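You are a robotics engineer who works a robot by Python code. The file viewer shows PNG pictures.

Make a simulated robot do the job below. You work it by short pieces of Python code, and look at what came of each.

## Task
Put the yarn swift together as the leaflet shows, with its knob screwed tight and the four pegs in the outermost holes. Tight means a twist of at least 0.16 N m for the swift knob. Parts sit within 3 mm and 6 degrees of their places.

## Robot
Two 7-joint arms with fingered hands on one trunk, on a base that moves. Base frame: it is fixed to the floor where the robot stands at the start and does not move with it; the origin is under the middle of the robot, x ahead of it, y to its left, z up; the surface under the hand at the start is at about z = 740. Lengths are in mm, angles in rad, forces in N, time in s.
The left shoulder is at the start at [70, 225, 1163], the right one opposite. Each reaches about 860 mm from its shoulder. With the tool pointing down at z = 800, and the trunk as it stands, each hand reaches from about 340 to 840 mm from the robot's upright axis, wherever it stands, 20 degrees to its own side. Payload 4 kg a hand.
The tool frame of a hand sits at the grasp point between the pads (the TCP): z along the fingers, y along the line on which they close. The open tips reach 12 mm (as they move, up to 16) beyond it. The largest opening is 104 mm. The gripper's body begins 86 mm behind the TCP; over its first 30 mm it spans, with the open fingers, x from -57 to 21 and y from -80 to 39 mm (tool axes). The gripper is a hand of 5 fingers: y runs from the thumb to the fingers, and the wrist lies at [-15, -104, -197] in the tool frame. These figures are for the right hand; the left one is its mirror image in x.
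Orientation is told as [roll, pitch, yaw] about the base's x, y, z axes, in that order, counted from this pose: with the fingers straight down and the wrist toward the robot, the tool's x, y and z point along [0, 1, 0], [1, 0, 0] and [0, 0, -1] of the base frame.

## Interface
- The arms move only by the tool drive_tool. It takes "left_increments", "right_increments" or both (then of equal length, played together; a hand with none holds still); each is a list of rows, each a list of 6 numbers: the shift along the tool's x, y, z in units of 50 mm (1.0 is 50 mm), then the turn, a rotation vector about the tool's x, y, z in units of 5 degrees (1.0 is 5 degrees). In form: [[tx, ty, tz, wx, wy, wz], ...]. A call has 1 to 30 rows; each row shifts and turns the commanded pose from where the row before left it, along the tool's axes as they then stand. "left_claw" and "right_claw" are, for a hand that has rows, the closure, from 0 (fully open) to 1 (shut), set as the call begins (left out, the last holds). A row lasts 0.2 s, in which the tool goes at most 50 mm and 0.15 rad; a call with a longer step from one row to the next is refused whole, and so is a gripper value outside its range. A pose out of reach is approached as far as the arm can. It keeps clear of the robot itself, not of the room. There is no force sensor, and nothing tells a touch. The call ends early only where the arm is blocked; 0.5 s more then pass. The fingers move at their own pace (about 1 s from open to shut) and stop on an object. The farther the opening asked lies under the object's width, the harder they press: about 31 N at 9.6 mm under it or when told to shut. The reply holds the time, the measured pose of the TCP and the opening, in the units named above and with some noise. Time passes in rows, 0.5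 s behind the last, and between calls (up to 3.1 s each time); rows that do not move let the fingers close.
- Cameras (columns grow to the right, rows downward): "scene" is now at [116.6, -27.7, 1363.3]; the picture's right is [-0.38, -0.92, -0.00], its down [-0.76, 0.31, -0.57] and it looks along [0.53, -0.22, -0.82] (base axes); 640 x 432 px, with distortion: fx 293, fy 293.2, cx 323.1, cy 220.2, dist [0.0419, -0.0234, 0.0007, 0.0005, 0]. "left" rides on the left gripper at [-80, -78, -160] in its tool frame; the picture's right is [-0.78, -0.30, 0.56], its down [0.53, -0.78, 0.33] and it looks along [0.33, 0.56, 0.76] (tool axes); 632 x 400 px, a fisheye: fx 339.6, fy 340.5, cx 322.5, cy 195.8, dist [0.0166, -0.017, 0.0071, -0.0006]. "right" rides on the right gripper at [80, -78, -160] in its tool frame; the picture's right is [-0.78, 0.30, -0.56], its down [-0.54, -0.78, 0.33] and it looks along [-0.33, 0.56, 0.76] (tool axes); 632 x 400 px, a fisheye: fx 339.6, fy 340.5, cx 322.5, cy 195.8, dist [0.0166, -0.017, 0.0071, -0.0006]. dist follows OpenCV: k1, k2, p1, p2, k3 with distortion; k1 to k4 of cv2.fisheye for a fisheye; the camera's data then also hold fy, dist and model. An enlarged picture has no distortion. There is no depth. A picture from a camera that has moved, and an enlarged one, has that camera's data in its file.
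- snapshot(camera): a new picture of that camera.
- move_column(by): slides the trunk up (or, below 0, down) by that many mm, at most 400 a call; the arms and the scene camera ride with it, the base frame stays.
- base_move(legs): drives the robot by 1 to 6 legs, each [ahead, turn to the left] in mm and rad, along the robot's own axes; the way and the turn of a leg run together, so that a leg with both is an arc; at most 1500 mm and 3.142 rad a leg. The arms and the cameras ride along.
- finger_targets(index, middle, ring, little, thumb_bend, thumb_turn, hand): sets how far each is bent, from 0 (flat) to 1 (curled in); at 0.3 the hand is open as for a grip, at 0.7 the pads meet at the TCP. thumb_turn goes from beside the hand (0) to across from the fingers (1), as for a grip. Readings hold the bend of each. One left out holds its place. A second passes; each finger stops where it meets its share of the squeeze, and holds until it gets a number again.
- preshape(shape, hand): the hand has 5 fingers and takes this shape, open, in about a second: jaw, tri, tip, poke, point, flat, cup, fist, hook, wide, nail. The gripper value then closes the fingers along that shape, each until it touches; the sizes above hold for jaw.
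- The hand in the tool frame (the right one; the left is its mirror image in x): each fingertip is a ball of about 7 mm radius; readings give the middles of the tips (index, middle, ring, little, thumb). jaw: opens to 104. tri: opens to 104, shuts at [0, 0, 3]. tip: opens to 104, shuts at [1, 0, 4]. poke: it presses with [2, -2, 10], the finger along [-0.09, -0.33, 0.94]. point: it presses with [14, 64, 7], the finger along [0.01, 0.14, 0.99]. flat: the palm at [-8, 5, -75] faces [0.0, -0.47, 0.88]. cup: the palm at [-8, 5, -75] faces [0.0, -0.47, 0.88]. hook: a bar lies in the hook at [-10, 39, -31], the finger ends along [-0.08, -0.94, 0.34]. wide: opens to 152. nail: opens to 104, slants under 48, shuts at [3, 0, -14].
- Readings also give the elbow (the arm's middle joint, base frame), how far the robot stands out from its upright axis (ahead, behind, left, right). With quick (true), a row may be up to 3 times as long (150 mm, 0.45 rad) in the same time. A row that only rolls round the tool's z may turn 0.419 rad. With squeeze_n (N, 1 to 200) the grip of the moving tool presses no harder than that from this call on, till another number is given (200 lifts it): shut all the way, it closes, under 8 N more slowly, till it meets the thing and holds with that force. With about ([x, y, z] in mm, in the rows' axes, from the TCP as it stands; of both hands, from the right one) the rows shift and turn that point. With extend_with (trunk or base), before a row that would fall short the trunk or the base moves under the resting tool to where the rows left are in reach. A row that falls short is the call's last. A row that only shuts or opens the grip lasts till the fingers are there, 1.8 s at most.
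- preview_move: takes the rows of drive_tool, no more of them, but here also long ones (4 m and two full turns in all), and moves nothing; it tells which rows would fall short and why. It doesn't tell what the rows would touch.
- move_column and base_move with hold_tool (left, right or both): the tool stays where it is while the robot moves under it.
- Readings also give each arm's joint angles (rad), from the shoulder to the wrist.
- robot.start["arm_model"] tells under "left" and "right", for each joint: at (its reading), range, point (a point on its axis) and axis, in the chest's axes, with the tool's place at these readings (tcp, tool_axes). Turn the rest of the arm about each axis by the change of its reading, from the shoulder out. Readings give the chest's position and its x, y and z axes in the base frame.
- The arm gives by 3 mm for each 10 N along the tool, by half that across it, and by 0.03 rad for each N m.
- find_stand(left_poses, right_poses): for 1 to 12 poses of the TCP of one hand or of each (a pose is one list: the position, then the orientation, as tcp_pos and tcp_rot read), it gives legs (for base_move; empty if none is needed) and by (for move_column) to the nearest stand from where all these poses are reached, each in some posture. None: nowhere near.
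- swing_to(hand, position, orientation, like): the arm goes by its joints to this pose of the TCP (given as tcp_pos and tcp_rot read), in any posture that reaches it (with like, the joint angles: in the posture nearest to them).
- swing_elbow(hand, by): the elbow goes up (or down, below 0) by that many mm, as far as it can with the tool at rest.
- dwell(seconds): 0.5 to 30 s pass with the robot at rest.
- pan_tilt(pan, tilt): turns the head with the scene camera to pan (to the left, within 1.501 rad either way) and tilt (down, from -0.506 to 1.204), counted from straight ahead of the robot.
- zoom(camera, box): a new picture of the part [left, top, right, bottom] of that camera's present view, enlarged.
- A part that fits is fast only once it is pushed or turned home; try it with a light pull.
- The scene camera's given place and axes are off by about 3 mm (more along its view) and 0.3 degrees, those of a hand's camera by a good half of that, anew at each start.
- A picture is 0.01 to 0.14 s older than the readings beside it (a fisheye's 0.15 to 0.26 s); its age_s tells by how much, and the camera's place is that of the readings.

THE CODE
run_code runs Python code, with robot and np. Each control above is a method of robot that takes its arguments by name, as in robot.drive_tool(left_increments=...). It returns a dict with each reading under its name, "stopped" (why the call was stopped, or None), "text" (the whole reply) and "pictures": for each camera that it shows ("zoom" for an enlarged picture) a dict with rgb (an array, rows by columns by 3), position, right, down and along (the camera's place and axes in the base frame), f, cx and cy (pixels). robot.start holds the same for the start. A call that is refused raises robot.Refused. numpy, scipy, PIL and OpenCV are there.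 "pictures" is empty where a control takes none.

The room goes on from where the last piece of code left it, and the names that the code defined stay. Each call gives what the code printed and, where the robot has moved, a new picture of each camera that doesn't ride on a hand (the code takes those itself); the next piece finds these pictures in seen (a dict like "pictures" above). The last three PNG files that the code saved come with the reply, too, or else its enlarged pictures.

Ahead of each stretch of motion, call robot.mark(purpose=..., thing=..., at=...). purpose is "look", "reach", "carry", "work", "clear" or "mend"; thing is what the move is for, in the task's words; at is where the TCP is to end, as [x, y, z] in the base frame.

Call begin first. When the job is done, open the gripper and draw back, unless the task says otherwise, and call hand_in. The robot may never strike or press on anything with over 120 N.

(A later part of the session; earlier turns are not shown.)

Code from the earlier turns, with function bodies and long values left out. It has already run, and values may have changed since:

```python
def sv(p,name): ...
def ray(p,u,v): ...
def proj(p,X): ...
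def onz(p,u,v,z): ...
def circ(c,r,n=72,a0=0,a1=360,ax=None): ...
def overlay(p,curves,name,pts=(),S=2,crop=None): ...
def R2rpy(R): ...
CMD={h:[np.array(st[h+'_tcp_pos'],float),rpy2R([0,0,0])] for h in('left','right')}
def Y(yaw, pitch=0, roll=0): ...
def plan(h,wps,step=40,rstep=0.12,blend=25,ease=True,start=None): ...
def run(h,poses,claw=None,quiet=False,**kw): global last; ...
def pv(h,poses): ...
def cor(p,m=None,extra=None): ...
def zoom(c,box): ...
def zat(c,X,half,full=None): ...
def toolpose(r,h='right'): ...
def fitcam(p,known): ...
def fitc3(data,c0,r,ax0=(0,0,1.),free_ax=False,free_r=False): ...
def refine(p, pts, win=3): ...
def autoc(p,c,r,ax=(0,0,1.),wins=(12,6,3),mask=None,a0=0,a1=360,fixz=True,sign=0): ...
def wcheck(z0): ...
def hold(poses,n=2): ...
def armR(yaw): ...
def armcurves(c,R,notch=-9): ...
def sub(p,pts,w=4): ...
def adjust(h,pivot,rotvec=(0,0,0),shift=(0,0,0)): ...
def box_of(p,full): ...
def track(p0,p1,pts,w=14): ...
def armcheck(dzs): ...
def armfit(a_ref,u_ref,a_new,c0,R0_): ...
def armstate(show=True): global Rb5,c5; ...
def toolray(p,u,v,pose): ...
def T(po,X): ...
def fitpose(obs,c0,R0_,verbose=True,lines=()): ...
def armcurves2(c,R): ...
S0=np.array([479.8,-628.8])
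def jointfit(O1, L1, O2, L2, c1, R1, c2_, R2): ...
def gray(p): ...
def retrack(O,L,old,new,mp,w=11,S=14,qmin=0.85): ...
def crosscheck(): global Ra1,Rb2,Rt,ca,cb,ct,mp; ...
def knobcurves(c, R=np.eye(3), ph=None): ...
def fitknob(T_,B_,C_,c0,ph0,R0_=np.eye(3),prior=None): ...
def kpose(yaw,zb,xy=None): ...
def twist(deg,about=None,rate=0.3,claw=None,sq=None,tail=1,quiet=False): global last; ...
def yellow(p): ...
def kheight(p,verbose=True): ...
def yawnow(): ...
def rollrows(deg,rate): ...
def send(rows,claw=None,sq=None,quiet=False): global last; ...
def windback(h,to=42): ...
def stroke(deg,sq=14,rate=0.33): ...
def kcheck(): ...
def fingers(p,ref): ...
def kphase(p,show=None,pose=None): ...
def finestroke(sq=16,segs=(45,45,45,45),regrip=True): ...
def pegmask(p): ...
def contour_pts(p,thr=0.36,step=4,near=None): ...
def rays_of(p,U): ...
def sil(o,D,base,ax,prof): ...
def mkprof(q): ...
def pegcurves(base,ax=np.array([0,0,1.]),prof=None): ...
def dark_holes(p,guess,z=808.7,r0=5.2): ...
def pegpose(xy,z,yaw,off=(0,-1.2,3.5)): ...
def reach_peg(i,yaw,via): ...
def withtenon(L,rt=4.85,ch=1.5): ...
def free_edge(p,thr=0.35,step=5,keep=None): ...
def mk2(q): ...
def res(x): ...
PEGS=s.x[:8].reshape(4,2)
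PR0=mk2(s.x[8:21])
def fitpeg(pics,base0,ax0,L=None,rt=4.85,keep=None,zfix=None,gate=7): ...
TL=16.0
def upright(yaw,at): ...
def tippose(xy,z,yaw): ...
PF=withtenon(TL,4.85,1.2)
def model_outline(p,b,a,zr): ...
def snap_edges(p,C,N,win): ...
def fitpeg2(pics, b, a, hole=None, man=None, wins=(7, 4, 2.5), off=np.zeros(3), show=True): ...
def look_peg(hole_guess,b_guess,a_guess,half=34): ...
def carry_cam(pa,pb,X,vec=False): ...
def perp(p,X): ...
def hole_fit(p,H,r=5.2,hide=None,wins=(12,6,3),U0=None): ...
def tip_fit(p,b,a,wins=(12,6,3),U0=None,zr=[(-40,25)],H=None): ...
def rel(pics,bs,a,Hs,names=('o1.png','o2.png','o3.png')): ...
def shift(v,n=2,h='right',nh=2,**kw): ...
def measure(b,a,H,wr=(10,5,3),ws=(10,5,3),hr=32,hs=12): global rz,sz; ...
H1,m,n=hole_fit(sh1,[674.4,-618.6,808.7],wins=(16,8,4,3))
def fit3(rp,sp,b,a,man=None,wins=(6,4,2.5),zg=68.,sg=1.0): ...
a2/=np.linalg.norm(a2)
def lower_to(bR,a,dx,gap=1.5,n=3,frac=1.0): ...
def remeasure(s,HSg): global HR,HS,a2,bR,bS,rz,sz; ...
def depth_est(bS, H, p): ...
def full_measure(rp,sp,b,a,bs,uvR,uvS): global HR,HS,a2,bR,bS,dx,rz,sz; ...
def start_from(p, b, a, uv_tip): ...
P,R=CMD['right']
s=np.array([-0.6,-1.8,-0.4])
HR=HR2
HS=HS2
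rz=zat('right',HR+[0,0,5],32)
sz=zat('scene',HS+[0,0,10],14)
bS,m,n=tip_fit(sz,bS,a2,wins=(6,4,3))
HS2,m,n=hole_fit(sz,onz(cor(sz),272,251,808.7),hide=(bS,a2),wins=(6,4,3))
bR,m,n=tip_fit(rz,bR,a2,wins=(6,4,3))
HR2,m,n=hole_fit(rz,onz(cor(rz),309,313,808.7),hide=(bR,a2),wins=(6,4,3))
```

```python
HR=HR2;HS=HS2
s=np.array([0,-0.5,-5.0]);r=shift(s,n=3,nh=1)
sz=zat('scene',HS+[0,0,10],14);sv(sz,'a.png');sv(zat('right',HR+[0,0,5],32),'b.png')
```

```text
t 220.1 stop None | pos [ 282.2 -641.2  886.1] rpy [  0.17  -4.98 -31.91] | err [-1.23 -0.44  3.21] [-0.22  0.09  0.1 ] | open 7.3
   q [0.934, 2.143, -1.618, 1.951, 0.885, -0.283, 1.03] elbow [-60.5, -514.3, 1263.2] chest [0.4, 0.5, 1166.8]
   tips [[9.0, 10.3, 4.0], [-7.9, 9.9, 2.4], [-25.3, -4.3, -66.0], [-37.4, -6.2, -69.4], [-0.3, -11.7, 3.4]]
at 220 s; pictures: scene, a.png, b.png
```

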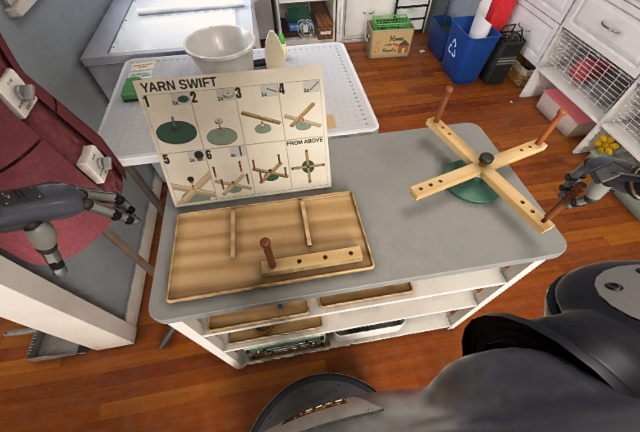

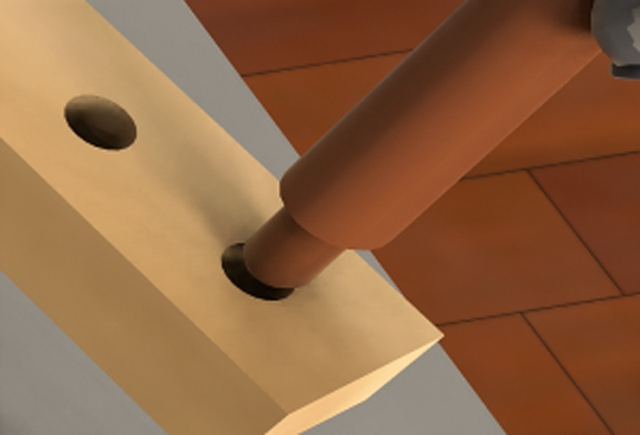

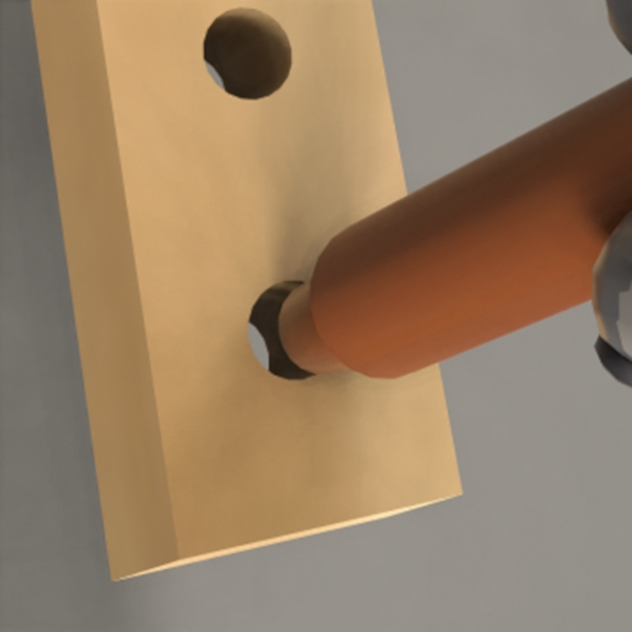

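```python
rz=zat('right',HR+[0,0,5],32);sv(rz,'c.png')
bS=start_from(sz,bS,a2,(276,262));bS,m,n=tip_fit(sz,bS,a2,wins=(6,4,3));print(bS,m,n)
HS2,m,n=hole_fit(sz,onz(cor(sz),259,271,806),hide=(bS,a2),wins=(6,4,3));print(HS2,m,n)
bR=start_from(rz,bR,a2,(316,329));bR,m,n=tip_fit(rz,bR,a2,wins=(8,4,3));print(bR,m,n)
HR2,m,n=hole_fit(rz,onz(cor(rz),294,330,806),hide=(bR,a2),wins=(8,4,3));print(HR2,m,n)
dx=rel([rz,sz],[bR,bS],a2,[HR2,HS2])
```

```text
[ 283.38 -638.92  823.94] 0.08639140166777587 156
[ 284.11 -638.49  806.  ] 0.031095086437957775 41
[ 283.83 -640.55  824.59] 0.08556743303208604 165
[ 284.5 -639.4  806. ] 0.052890309445175365 38
tip-hole [-0.3  -2.28  0.27] res [-0.04 -0.    0.04  0.  ]
at 220 s; pictures: c.png, o1.png, o2.png
```

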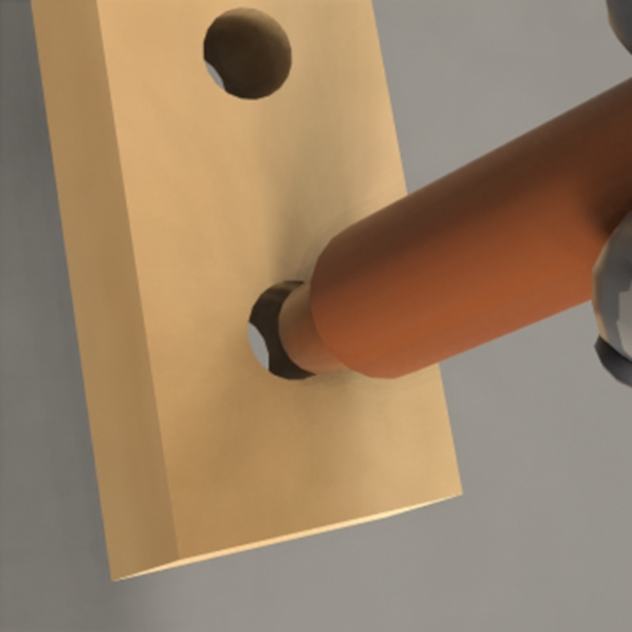

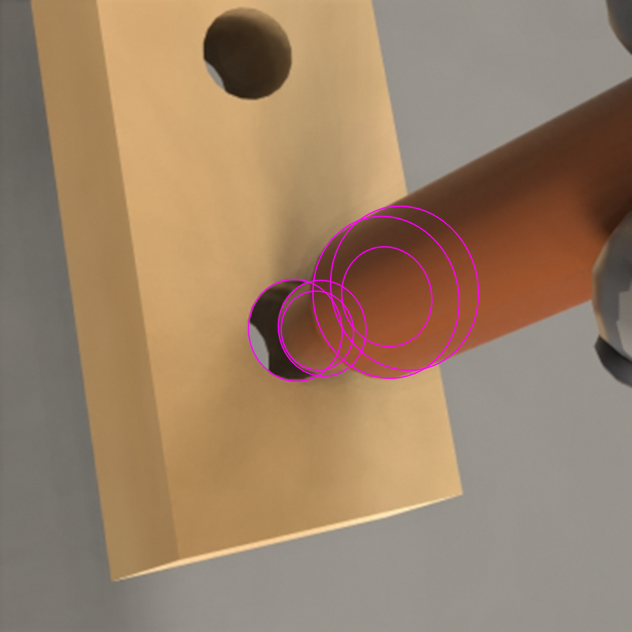

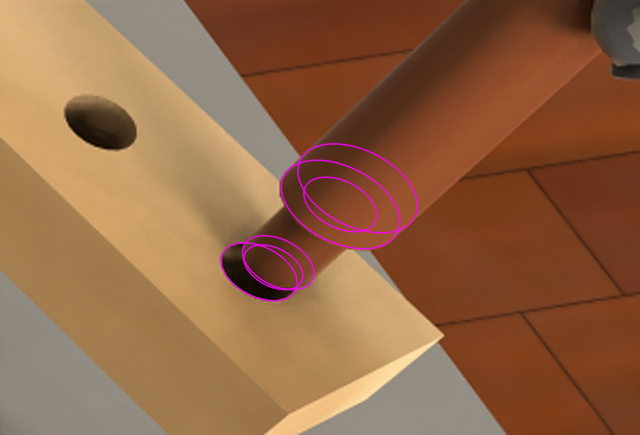

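```python
robot.mark(purpose='mend',thing='peg',at=(CMD['right'][0]+[0.3,2,0]).round().tolist())
P,R=CMD['right'];d=np.array([0.3,1.95,0])
r=run('right',hold([(P+[0,0,3.5],R),(P+d+[0,0,6],R),(P+d+[0,0,6],R),(P+d+[0,0,4],R),(P+d+[0,0,2],R),(P+d,R)],1))
sz=zat('scene',HS+[0,0,10],14);sv(sz,'a.png');sv(zat('right',HR+[0,0,5],32),'b.png')
```

```text
t 221.9 stop None | pos [ 284.5 -638.9  884.7] rpy [  0.17  -4.98 -31.91] | err [ 0.77 -0.09  1.81] [-0.22  0.09  0.1 ] | open 7.2
   q [0.942, 2.145, -1.62, 1.96, 0.876, -0.293, 1.037] elbow [-62.6, -514.0, 1261.2] chest [0.3, 0.6, 1166.8]
   tips [[9.0, 10.3, 4.0], [-7.9, 9.9, 2.4], [-25.3, -4.3, -66.0], [-37.4, -6.2, -69.4], [-0.3, -11.7, 3.4]]
at 222 s; pictures: scene, a.png, b.png
```

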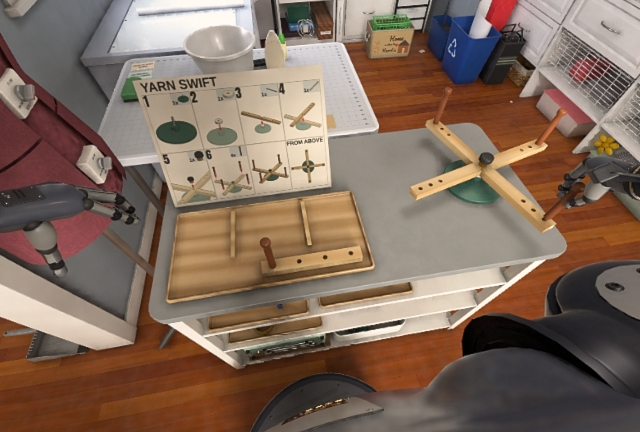

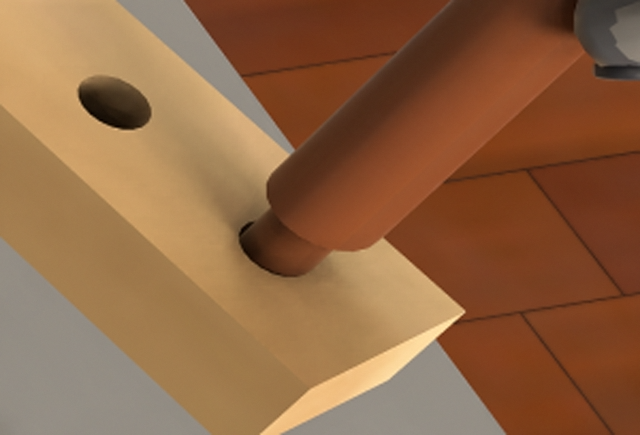

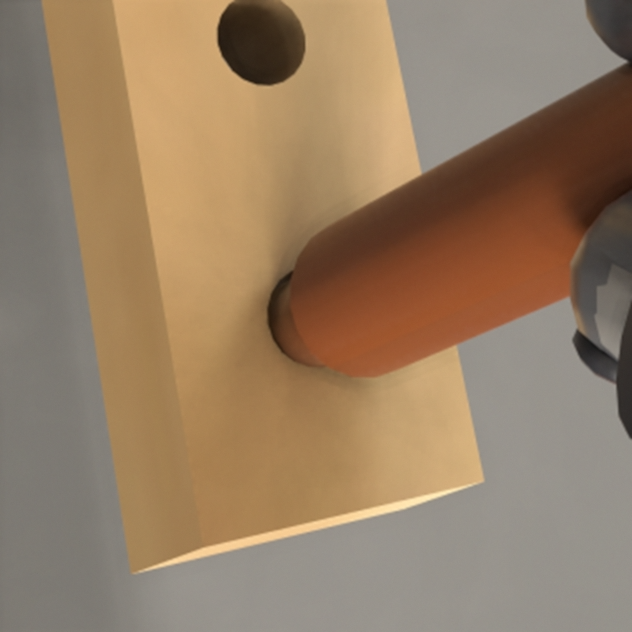

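```python
bS=start_from(sz,bS,a2,(262,264));bS,m,n=tip_fit(sz,bS,a2,wins=(8,4,3),zr=[(-6,25)])
h_,lat=depth_est(bS,np.r_[HS[:2],808.7],sz);print(h_,lat,m,n)
h_=float(np.clip(h_,11,14))
robot.mark(purpose='work',thing='peg',at=(CMD['right'][0]+[0,0,-h_-1.5]).round().tolist())
r=shift([0.3,0,-h_-1.5],n=5,nh=1)
sz=zat('scene',HS+[0,0,10],14);sv(sz,'a.png');sv(zat('right',HR+[0,0,5],32),'b.png')
```

```text
11.782530338787229 0.4947796484785453 0.05509717765082506 101
t 223.2 stop None | pos [ 284.  -639.6  870.5] rpy [  0.17  -4.98 -31.91] | err [-0.03 -0.79  0.9 ] [-0.22  0.09  0.1 ] | open 6.9
   q [1.005, 2.121, -1.684, 1.948, 0.812, -0.304, 1.07] elbow [-62.7, -517.1, 1248.7] chest [0.2, 0.6, 1166.8]
   tips [[8.9, 10.7, 3.5], [-7.9, 9.9, 2.4], [-25.3, -4.3, -66.0], [-37.4, -6.2, -69.4], [-0.3, -11.7, 3.4]]
at 223 s; pictures: scene, a.png, b.png
```

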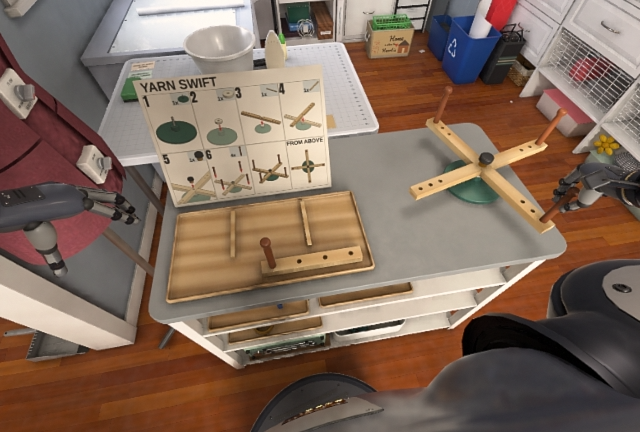

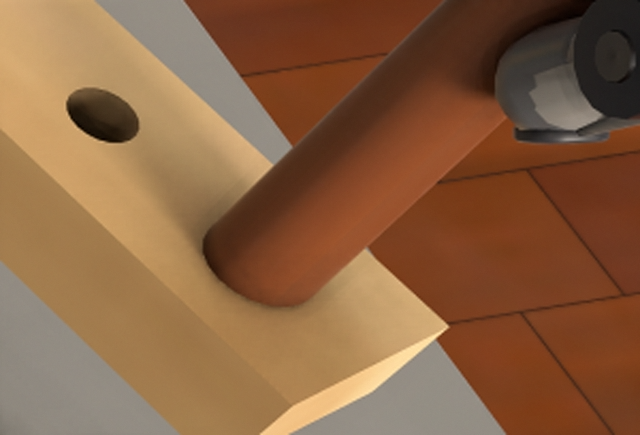

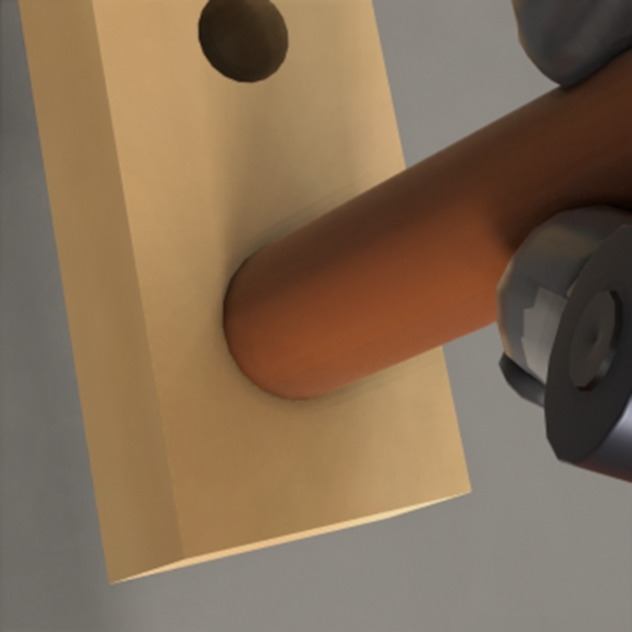

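```python
P,R=CMD['right']
via=[(P+[0,0,40],R,28),(P+[2,4,86],R,36),(np.array([335,-530,952.]),Y(-20,-4)),(np.array([445,-250,885.]),Y(14,-4))]
poses,ok=reach_peg(0,24,via)
for p_,R_ in poses[:6]: print(p_.round(),np.degrees(R2rpy(R_)).round())
if ok:
    robot.mark(purpose='clear',thing='peg',at=(P+[0,0,86]).round().tolist())
    r=run('right',[(P,R)],claw=0.5)
    sv(zat('scene',HS+[0,0,55],42),'c.png')
    if r['right_opening']>45:
        robot.mark(purpose='reach',thing='peg',at=poses[-1][0].round().tolist())
        r=run('right',hold(poses,2))
        rp=zoom('right',[195,165,405,365]);sp=zat('scene',np.r_[PEGS[0][:2],815],45)
        overlay(cor(rp),pegcurves(np.r_[PEGS[0][:2],764.8],np.array([0,0,1.]),PR0),'a.png',S=1);sv(sp,'b.png')
        Pm,Rm=toolpose(r);print('peg in tool',Rm.T@(np.r_[PEGS[0][:2],829]-Pm))
```

```text
19 every row is in reach
right fingertips at the last pose, as now bent (base frame): [[440.0, -22.0, 831.0], [446.0, -38.0, 832.0], [435.0, -61.0, 900.0], [438.0, -73.0, 903.0], [422.0, -39.0, 830.0]]
[ 284. -639.  884.] [  0.  -5. -32.]
[ 284. -638.  913.] [  0.  -5. -32.]
[ 288. -630.  943.] [  0.  -5. -32.]
[ 302. -601.  954.] [  0.  -5. -28.]
[ 322. -558.  953.] [  0.  -4. -23.]
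[ 341. -515.  948.] [  0.  -4. -18.]
t 225.0 stop None | pos [ 284.  -639.8  870.7] rpy [  0.17  -4.98 -31.91] | err [-0.03 -0.99  1.1 ] [-0.22  0.09  0.1 ] | open 52.2
   q [1.005, 2.121, -1.684, 1.948, 0.812, -0.304, 1.07] elbow [-63.7, -516.6, 1248.5] chest [0.3, 0.5, 1166.8]
   tips [[8.7, 32.7, 4.0], [-8.4, 32.9, 4.0], [-24.8, -6.4, -57.5], [-35.8, -8.3, -62.5], [-0.2, -34.7, 2.5]]
t 229.4 stop None | pos [433.8 -35.4 836.6] rpy [-0.11 -4.18 23.66] | err [ 1.63 -1.57  4.02] [-0.03 -0.21 -0.35] | open 52.2
   q [0.784, 0.607, -1.262, 2.211, 0.344, -1.393, 1.007] elbow [275.2, -398.9, 970.9] chest [0.4, 0.6, 1166.7]
   tips [[8.7, 32.7, 4.0], [-8.4, 32.9, 4.0], [-25.4, -7.3, -55.8], [-36.1, -7.7, -61.9], [-0.2, -34.7, 2.5]]
peg in tool [ 2.1  -2.37  7.44]
at 229 s; pictures: scene, c.png, a.png, b.png
```

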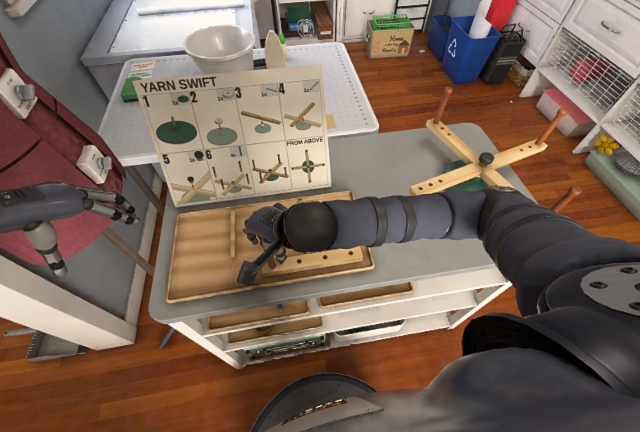

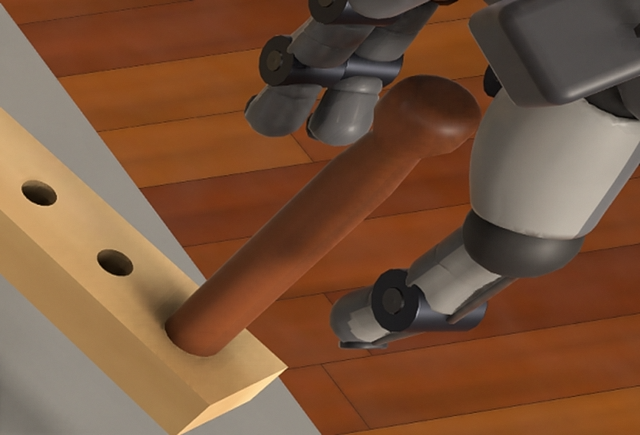

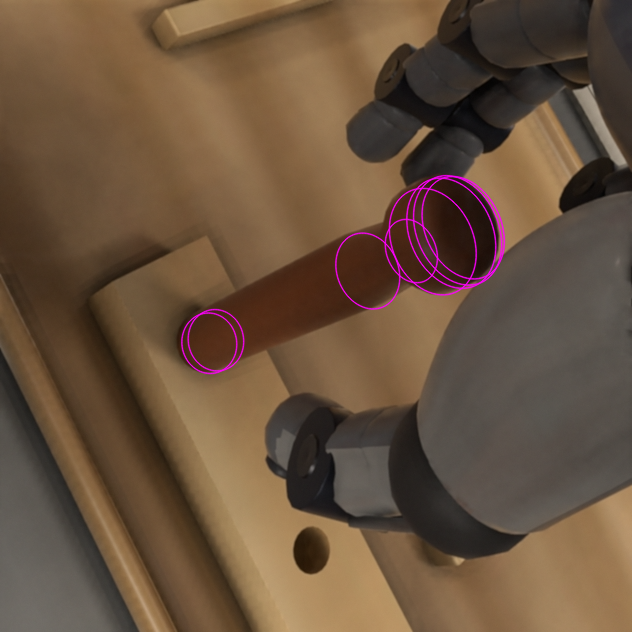

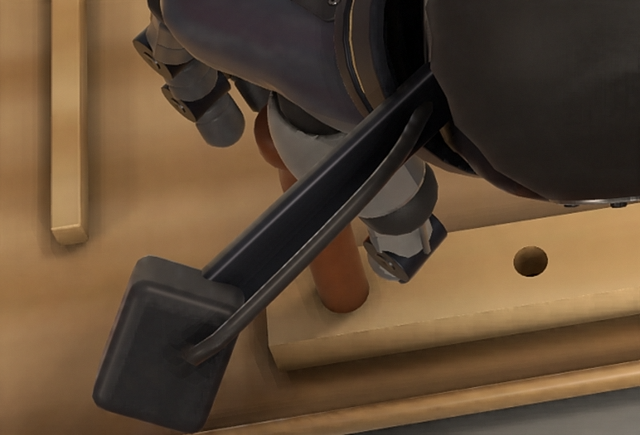

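```python
P,R=CMD['right'];P2=P+R@np.array([1.2,-0.3,0])
r=run('right',[(P2,R)],claw=1,squeeze_n=8)
if r['right_opening']>12: r=run('right',[(P2,R)],claw=1)
tips=np.array(r['right_fingertips'])
if 2<r['right_opening']<12 and abs(tips[0,1]-tips[1,1])<5:
    robot.mark(purpose='carry',thing='peg',at=[470,-434,895])
    P,R=CMD['right'];d=R@np.array([0,0.8,0]);d[2]=0
    r=run('right',hold([(P+d+[0,0,z],R) for z in (3,8,14,21,30)],2))
rp=zoom('right',[215,185,385,345]);lp=zat('left',np.r_[PEGS[0][:2],835],55);sv(rp,'a.png');sv(lp,'b.png')
sv(zat('scene',np.array([470,-450,809.]),25),'c.png')
```

```text
t 230.1 stop None | pos [431.8 -34.6 834.8] rpy [-0.06 -4.13 23.84] | err [ 0.4  -1.74  2.25] [-0.   -0.14 -0.17] | open 39.9
   q [0.803, 0.609, -1.285, 2.213, 0.346, -1.389, 1.026] elbow [275.5, -399.4, 973.8] chest [1.2, -0.3, 1163.9]
   tips [[7.7, 26.1, 3.8], [-8.0, 26.0, 4.2], [-25.4, -7.3, -55.8], [-36.1, -7.7, -61.9], [0.3, -27.6, 3.1]]
t 231.1 stop None | pos [432.  -34.8 835.2] rpy [-0.06 -4.13 23.84] | err [ 0.6  -1.94  2.65] [-0.   -0.14 -0.17] | open 6.0
   q [0.803, 0.609, -1.283, 2.213, 0.347, -1.389, 1.026] elbow [275.5, -399.4, 973.8] chest [1.0, -0.3, 1164.0]
   tips [[9.7, 10.3, 4.6], [-8.2, 9.2, 4.6], [-25.4, -7.3, -55.8], [-36.1, -7.7, -61.9], [0.1, -15.7, 4.4]]
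t 233.0 stop None | pos [431.9 -33.5 863.8] rpy [-0.11 -4.13 23.89] | err [-0.23 -0.97  1.25] [-0.05 -0.16 -0.12] | open 3.7
   q [0.846, 0.595, -1.243, 2.253, 0.412, -1.463, 1.019] elbow [287.6, -392.2, 982.9] chest [1.1, -0.3, 1164.0]
   tips [[10.1, 8.9, 4.9], [-8.7, 6.9, 4.2], [-24.9, -3.6, -65.4], [-36.7, -6.2, -69.8], [0.1, -14.5, 3.2]]
at 233 s; pictures: scene, a.png, b.png, c.png
```

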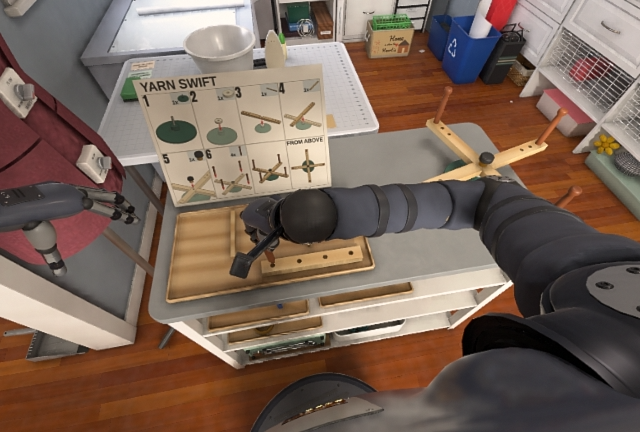

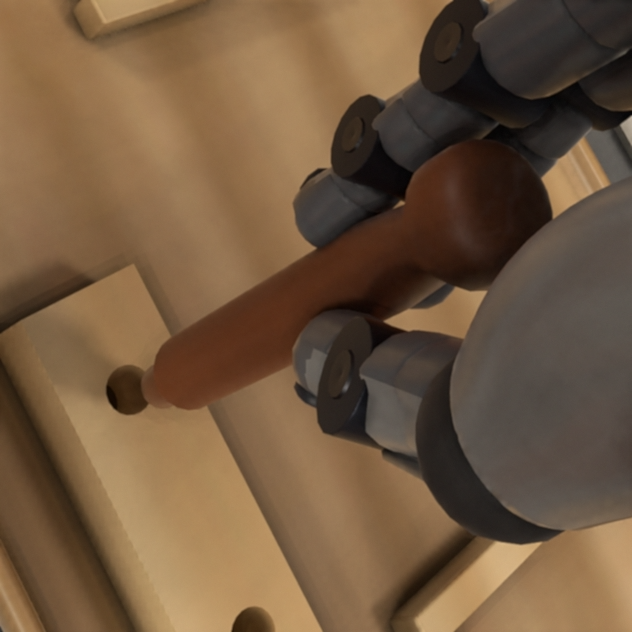

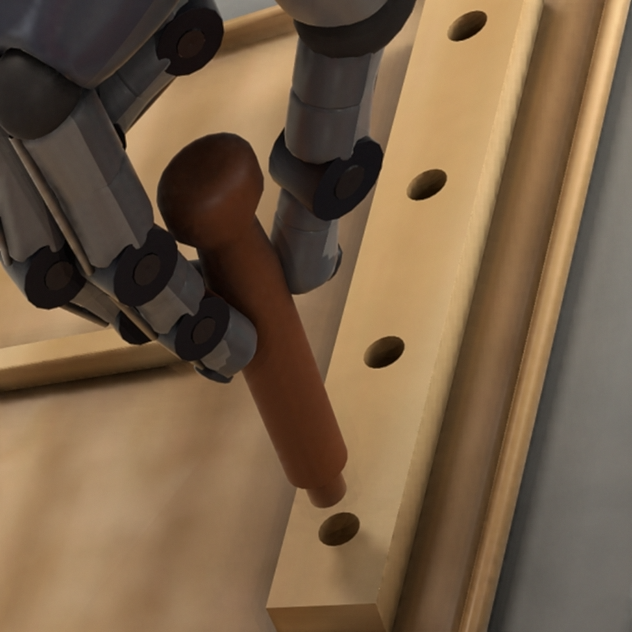

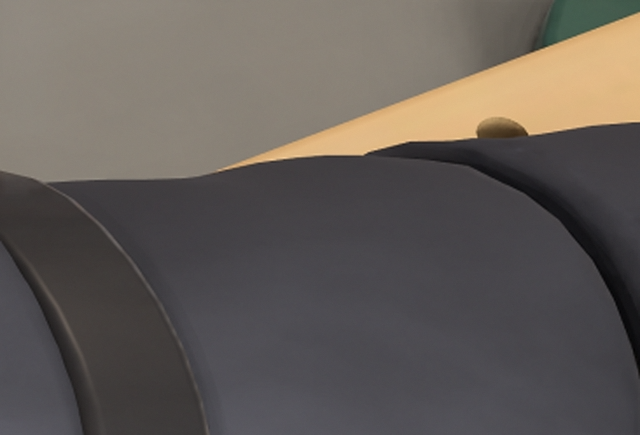

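```python
Pm,Rm=toolpose(r)
a=np.array([0,0,1.]);b=np.r_[PEGS[0][:2],764.8+28]
man=[[(141,385),(147,370),(152,404),(154,370),(162,346),(168,400),(190,409),(235,391),(285,368),(235,298),(310,253),(410,180),(440,150),(480,139),(525,160),(548,195),(450,284)],
     [(308,497),(325,508),(345,492),(287,477),(347,455),(265,425),(250,390),(330,400),(305,335),(158,195),(180,150),(230,133),(262,175)]]
b,a,bs=fit3(rp,lp,b,a,man,wins=(4,2.5),sg=4)
tipt=Rm.T@(b-TL*a-Pm);at=Rm.T@a;print(tipt,at)
s_=zat('scene',np.array([674,-620,860.]),30)
bf,m,n=tip_fit(s_,np.r_[H1[:2],808.7],np.array([0,0,1.]),wins=(12,6,3),zr=[(-1,60)]);bf=onz(cor(s_),*proj(cor(s_),bf).ravel(),808.7);print('far peg',bf)
v=bf[:2]-np.array(S0[:2]);H3=np.r_[np.array(S0[:2])+195*np.array([-v[1],v[0]])/np.linalg.norm(v),808.7];print(H3)
for yaw in (10,0,-12):
    Pt,Rt=tippose(H3,808.7+8,yaw)
    P,R=CMD['right']
    wp=[(P+[6,-16,18],R,22),(np.array([460,-200,912.]),Y(16,-4)),(Pt+[0,60,26],Rt),(Pt+[0,8,18],Rt,30),(Pt,Rt,12)]
    poses=plan('right',wp,step=44,rstep=0.13,blend=22)
    print(yaw,Pt,len(poses),pv('right',poses+[(Pt-[0,0,26],Rt)])[:200])
```

```text
tip [431.36 -36.15 776.9 ] axis [0.   0.04 1.  ] tilt 2.5 sh [-0.68 -0.33  0.13] grip moved [0.2  1.79 0.01] med 0.25
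[-2.03 -7.81 86.57] [ 0.04  0.09 -1.  ]
far peg [ 674.64 -619.22  808.7 ]
[ 470.23 -434.04  808.7 ]
10 [ 470.33 -435.3   903.64] 14 every row is in reach
right fingertips at the last pose, as now bent (base frame): [[478.0, -424.0, 876.0], [479.0, -442.0, 876.0], [466.0, -464.0, 943.0], [465.0, -477.0, 947.0], [457.0, -438.0, 875.
0 [ 470.11 -435.3   903.64] 14 every row is in reach
right fingertips at the last pose, as now bent (base frame): [[480.0, -426.0, 876.0], [478.0, -444.0, 876.0], [460.0, -463.0, 943.0], [458.0, -475.0, 947.0], [457.0, -436.0, 875.
-12 [ 469.85 -435.25  903.64] 14 every row is in reach
right fingertips at the last pose, as now bent (base frame): [[481.0, -428.0, 876.0], [476.0, -445.0, 876.0], [455.0, -461.0, 943.0], [450.0, -472.0, 947.0], [457.0, -433.0, 875.
at 233 s; pictures: scene, o1.png, o2.png
```

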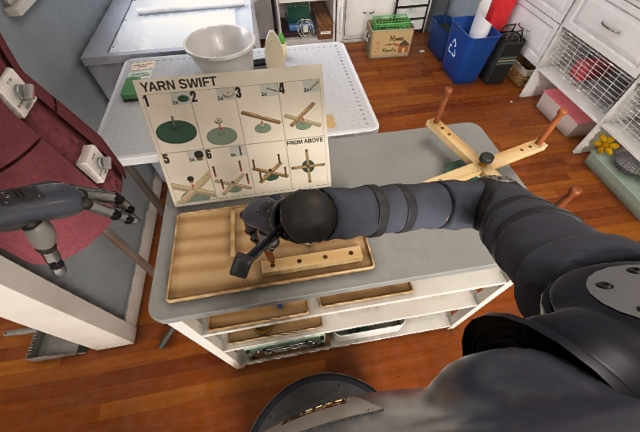

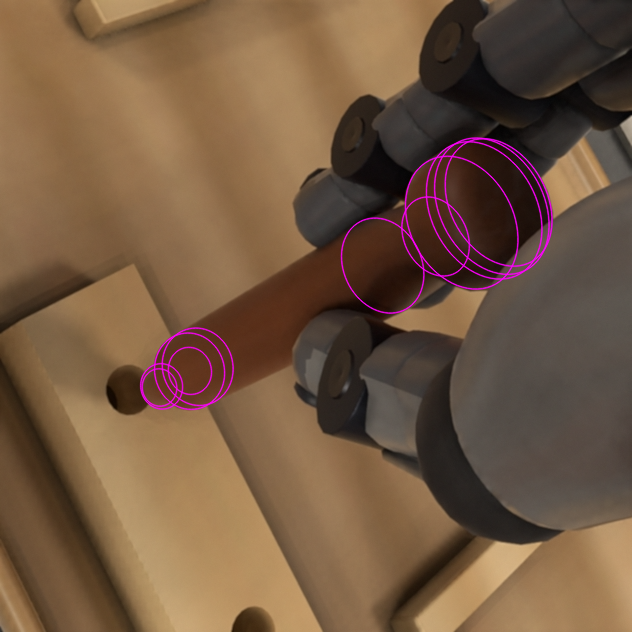

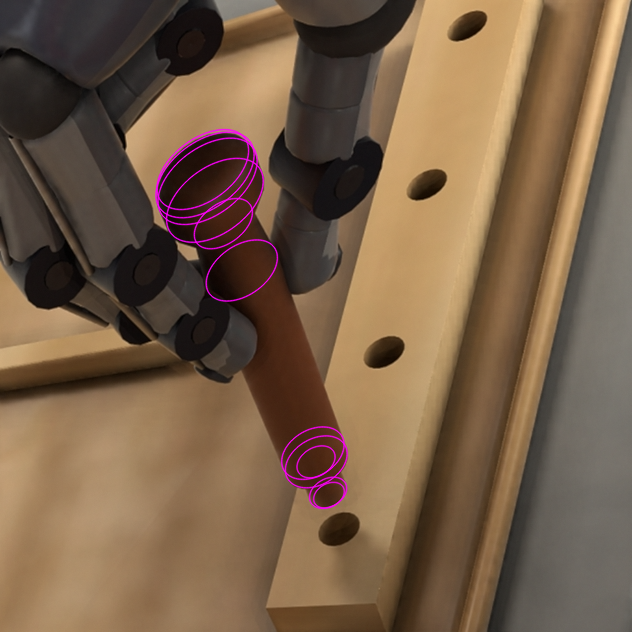

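```python
yaw=0;Pt,Rt=tippose(H3,808.7+9,yaw);P,R=CMD['right']
wp=[(P+[6,-16,18],R,22),(np.array([460,-200,915.]),Y(16,-4)),(Pt+[0,60,30],Rt),(Pt+[0,0,22],Rt,28),(Pt,Rt,9)]
poses=plan('right',wp,step=44,rstep=0.13,blend=22)
print([ (p_-Pt).round(1).tolist() for p_,_ in poses[-5:]])
robot.mark(purpose='carry',thing='peg',at=Pt.round().tolist())
rp_old=rp
r=run('right',hold(poses,2))
rp=zoom('right',[215,185,385,345]);sp=zat('scene',H3+[0,0,55],42)
b,a=carry_cam(rp_old,rp,b),carry_cam(rp_old,rp,a,True);a/=np.linalg.norm(a);print(b-TL*a,a)
overlay(cor(rp),pegcurves(b,a,PF)+[circ(H3,5.2)],'a.png',S=1);overlay(cor(sp),pegcurves(b,a,PF)+[circ(H3,5.2)],'b.png',S=1)
```

```text
[[-0.0, 24.5, 25.3], [-0.0, 5.5, 20.4], [-0.0, 0.0, 12.8], [-0.0, 0.0, 4.3], [-0.0, 0.0, 0.0]]
t 236.5 stop None | pos [ 470.1 -436.6  907.2] rpy [ 2.06 -5.16 -0.17] | err [-0.01 -1.3   2.56] [-0.12  0.08 -0.08] | open 3.9
   q [0.672, 1.674, -0.974, 2.035, 1.082, -0.604, 0.681] elbow [69.2, -557.1, 1189.2] chest [0.6, 0.8, 1165.8]
   tips [[9.7, 9.2, 5.2], [-7.7, 6.6, 2.8], [-24.9, -3.6, -65.4], [-36.7, -6.2, -69.8], [0.1, -14.5, 3.2]]
[ 468.55 -436.02  819.93] [0. 0. 1.]
at 237 s; pictures: scene, a.png, b.png
```

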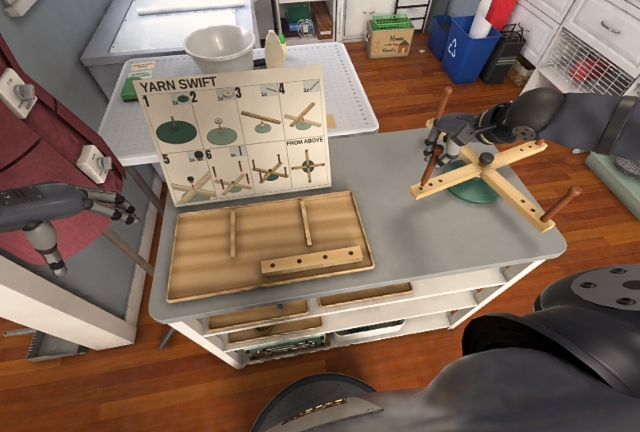

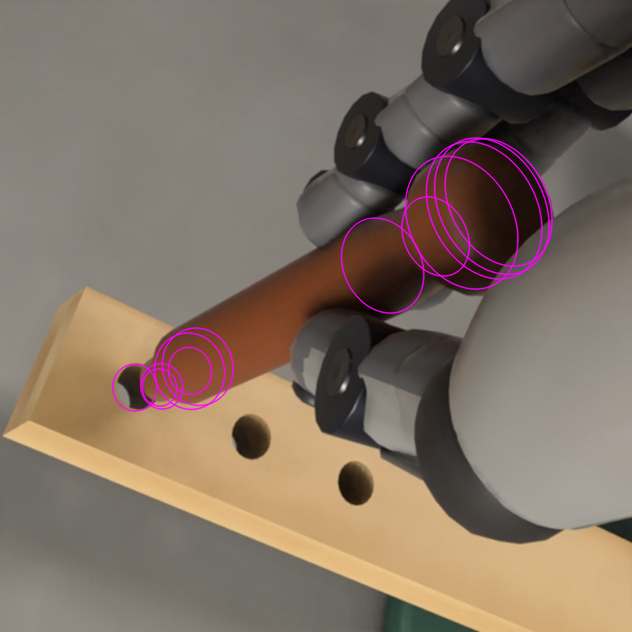

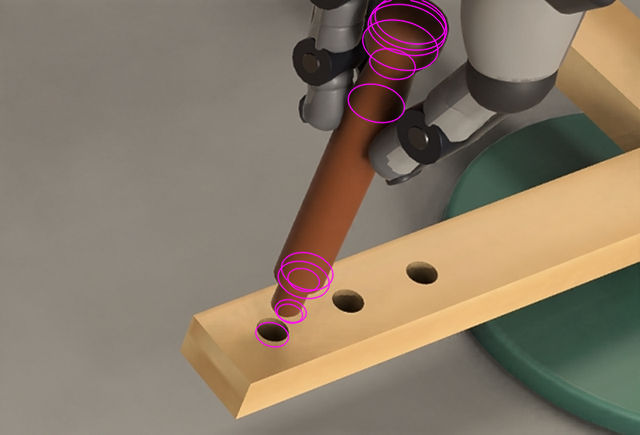

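```python
man=[[(141,383),(147,367),(152,401),(153,367),(161,343),(168,398),(190,406),(235,391),(285,368),(235,298),(310,253),(410,185),(440,155),(480,143),(450,287)],
     [(271,303),(280,315),(295,315),(303,305),(274,275),(330,275),(300,215),(345,235),(325,155),(365,190)]]
b,a,bs=fit3(rp,sp,b,a,man,wins=(4,2.5))
full_measure(rp,sp,b,a,bs,(136,387),(272,329.5))
```

```text
tip [ 469.67 -435.    820.5 ] axis [-0.02 -0.01  1.  ] tilt 1.0 sh [ 0.74 -0.11  0.58] grip moved [-0.5   0.27  0.56] med 0.21
bS [ 470.03 -435.15  836.99] 0.04 148
HS [ 471.82 -435.33  808.7 ] 0.08 71
bR [ 469.37 -435.06  836.49] 0.04 158
HR [ 470.81 -434.84  808.7 ] 0.03 45
tip-hole [-1.15 -0.16 11.73] res [ 0.  0. -0. -0.]
at 237 s; pictures: o2.png, a.png, b.png
```

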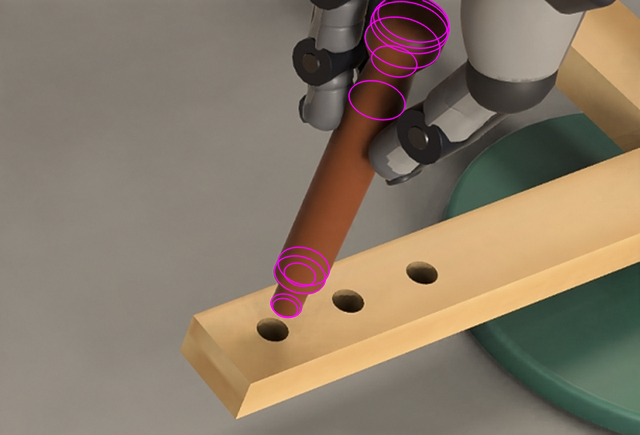

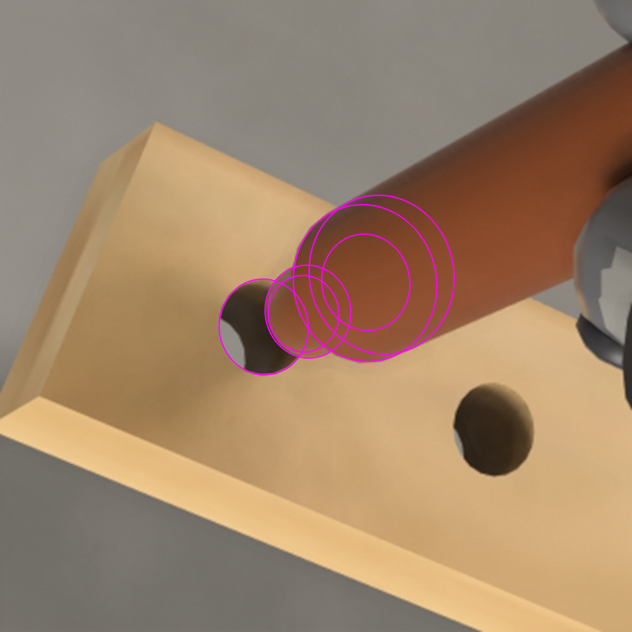

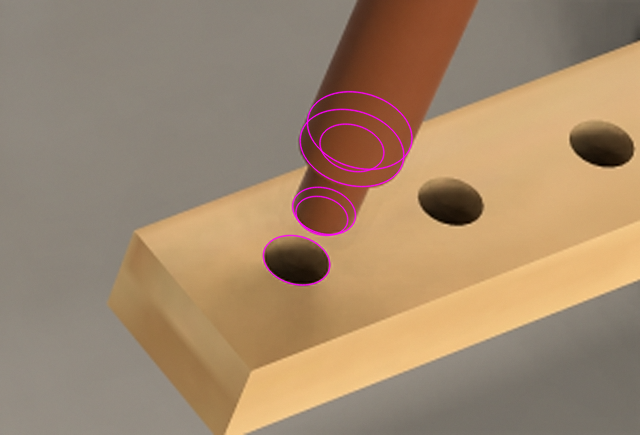

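```python
robot.mark(purpose='work',thing='peg',at=(CMD['right'][0]+[1,0,-28]).round().tolist())
P,R=CMD['right'];d=np.array([1.15,0.16,0]);s=d+[0,0,-9.8]
r=run('right',hold([(P+d+[0,0,-3.5],R),(P+d+[0,0,-7],R),(P+s,R)],2))
old=rz;rz=zat('right',HR+[0,0,5],32);sz=zat('scene',HS+[0,0,10],14)
bR=carry_cam(old,rz,bR);bR,m,n=tip_fit(rz,bR,a2,wins=(12,6,3));print(bR,m,n)
bS,m,n=tip_fit(sz,bS+s,a2,wins=(12,6,3));print(bS,m,n)
HS2,m,n=hole_fit(sz,HS,hide=(bS,a2),wins=(5,3));print(HS2,m,n)
g=bR-TL*a2-[0,0,2.0];g=onz(cor(rz),*proj(cor(rz),g).ravel(),808.7)
HR2,m,n=hole_fit(rz,g,hide=(bR,a2),wins=(14,8,4,3));print(HR2,m,n)
dx=rel([rz,sz],[bR,bS],a2,[HR2,HS2]);sv(rz,'c.png')
```

```text
t 237.6 stop None | pos [ 472.3 -436.7  896.3] rpy [ 2.23 -5.27 -0.11] | err [ 1.04 -1.56  1.46] [ 0.05 -0.04 -0.01] | open 3.9
   q [0.66, 1.66, -0.988, 2.025, 1.051, -0.588, 0.698] elbow [71.2, -554.9, 1183.4] chest [0.7, 0.7, 1165.8]
   tips [[9.7, 9.2, 5.2], [-7.7, 6.6, 2.8], [-24.9, -3.6, -65.4], [-36.7, -6.2, -69.8], [0.1, -14.5, 3.2]]
[ 470.74 -434.8   828.04] 0.04395726938234222 157
[ 470.95 -435.26  827.23] 0.04747147384107925 143
[ 471.85 -435.38  808.7 ] 0.03385118843133039 39
[ 471.43 -434.89  808.7 ] 0.023226906426210725 33
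tip-hole [ 0.11 -0.42  1.62] res [ 0.14  0.06 -0.14 -0.04]
at 238 s; pictures: scene, o1.png, o2.png, c.png
```

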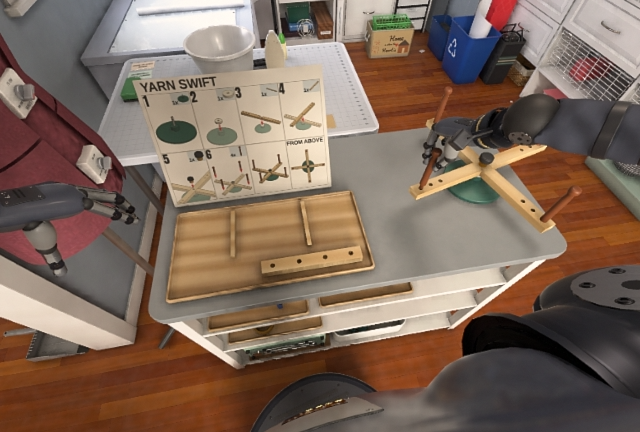

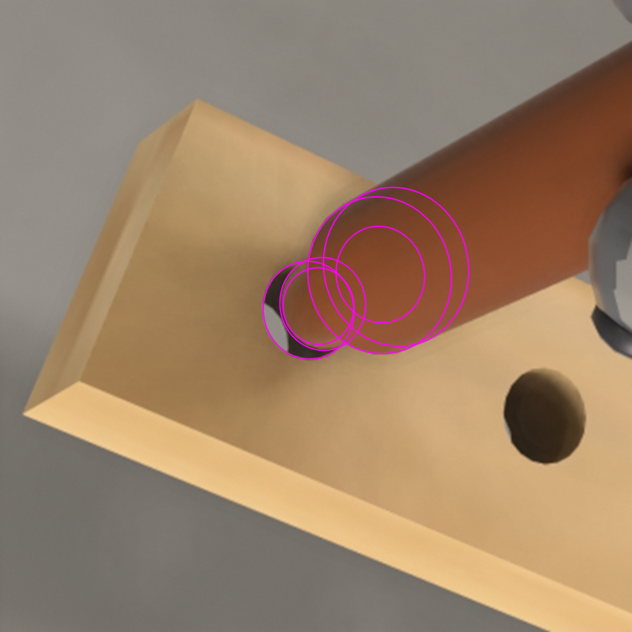

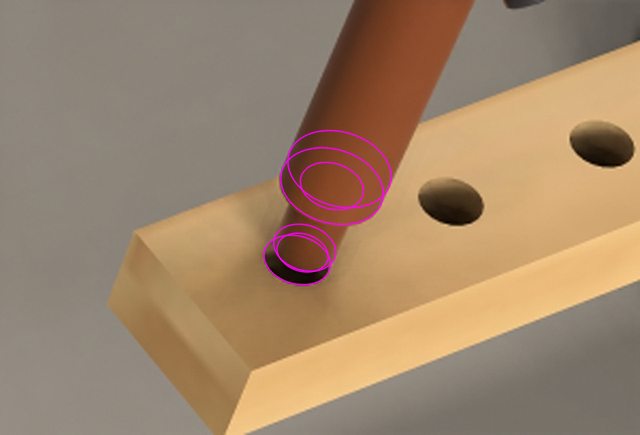

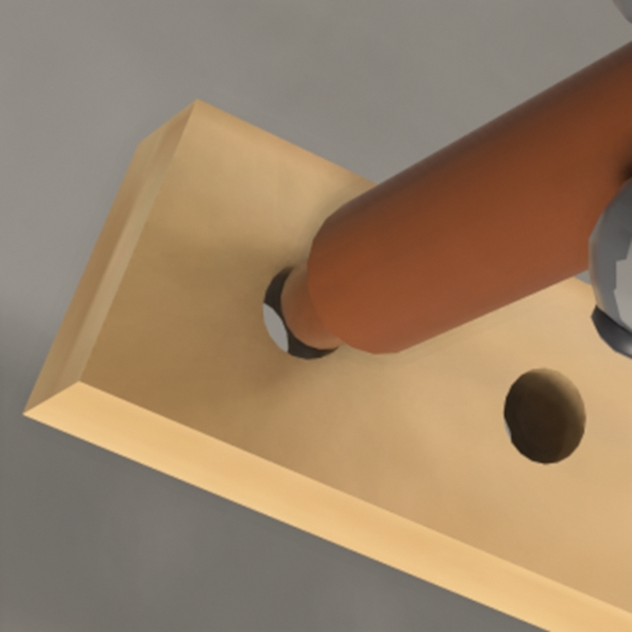

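```python
HS=HS2;HR=HR2
s=np.array([0,0.2,-4.8]);r=shift(s,n=2,nh=1)
sz=zat('scene',HS+[0,0,10],14)
bS,m,n=tip_fit(sz,bS+s,a2,wins=(12,6,3),zr=[(-10,25)]);print(bS,m,n,depth_est(bS,HS,sz))
sv(sz,'a.png');sv(zat('right',HR+[0,0,5],32),'b.png')
```

```text
t 238.3 stop None | pos [ 470.6 -437.   890.7] rpy [ 2.12 -5.21 -0.23] | err [-0.66 -2.06  0.66] [-0.06  0.02 -0.14] | open 3.9
   q [0.653, 1.653, -0.995, 2.019, 1.031, -0.579, 0.709] elbow [71.1, -556.2, 1181.3] chest [0.6, 0.7, 1165.8]
   tips [[9.7, 9.2, 5.2], [-7.7, 6.6, 2.8], [-24.9, -3.6, -65.4], [-36.7, -6.2, -69.8], [0.1, -14.5, 3.2]]
[ 470.52 -434.73  821.91] 0.03276415146381451 104 (np.float64(11.839411745724329), np.float64(0.5774582983353623))
at 238 s; pictures: scene, a.png, b.png
```

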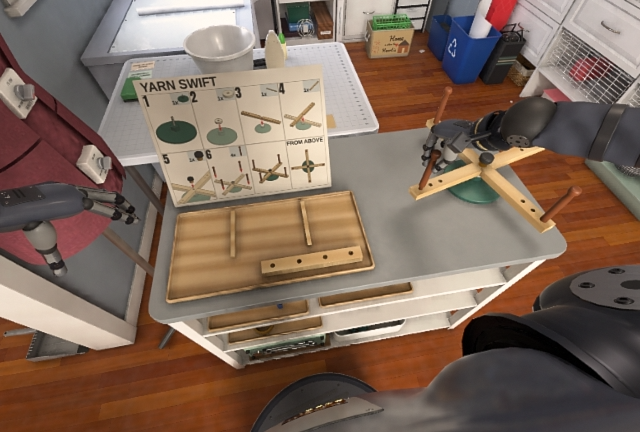

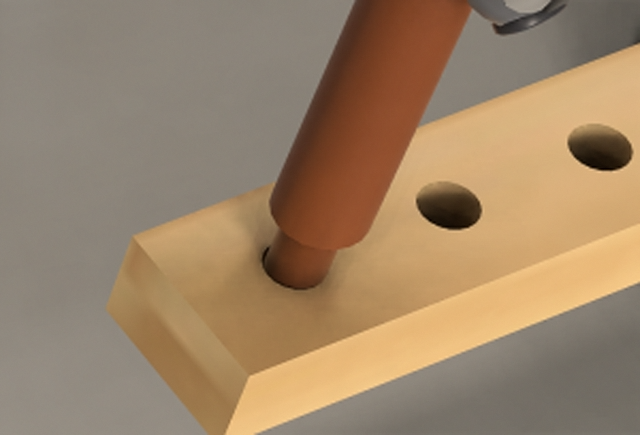

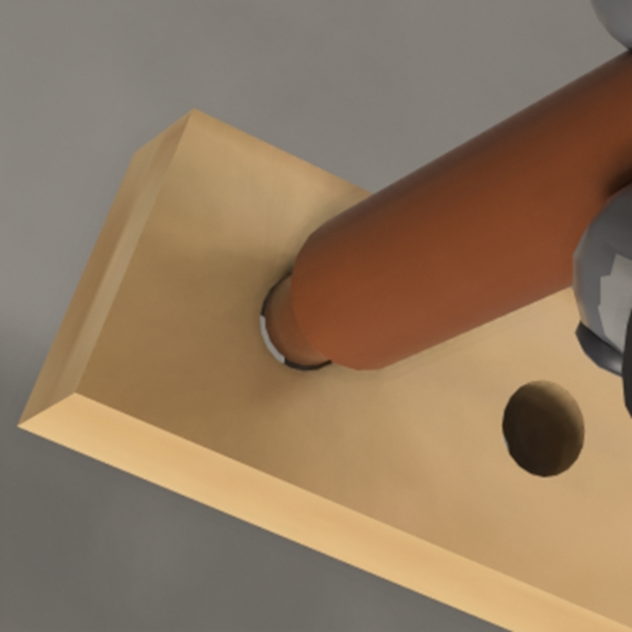

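```python
r=shift([0,0.6,-14.2],n=5,nh=1)
sz=zat('scene',HS+[0,0,10],14);sv(sz,'a.png');sv(zat('right',HR+[0,0,5],32),'b.png')
```

```text
t 239.6 stop None | pos [ 473.2 -436.   877.8] rpy [ 2.12 -5.21 -0.23] | err [ 1.94 -1.66  1.96] [-0.06  0.02 -0.14] | open 3.5
   q [0.639, 1.628, -1.012, 2.005, 0.977, -0.562, 0.744] elbow [78.9, -553.7, 1173.3] chest [0.7, 0.7, 1165.8]
   tips [[9.7, 9.2, 5.2], [-8.2, 7.5, 4.5], [-24.9, -3.6, -65.4], [-36.7, -6.2, -69.8], [0.1, -14.5, 3.2]]
at 240 s; pictures: scene, a.png, b.png
```

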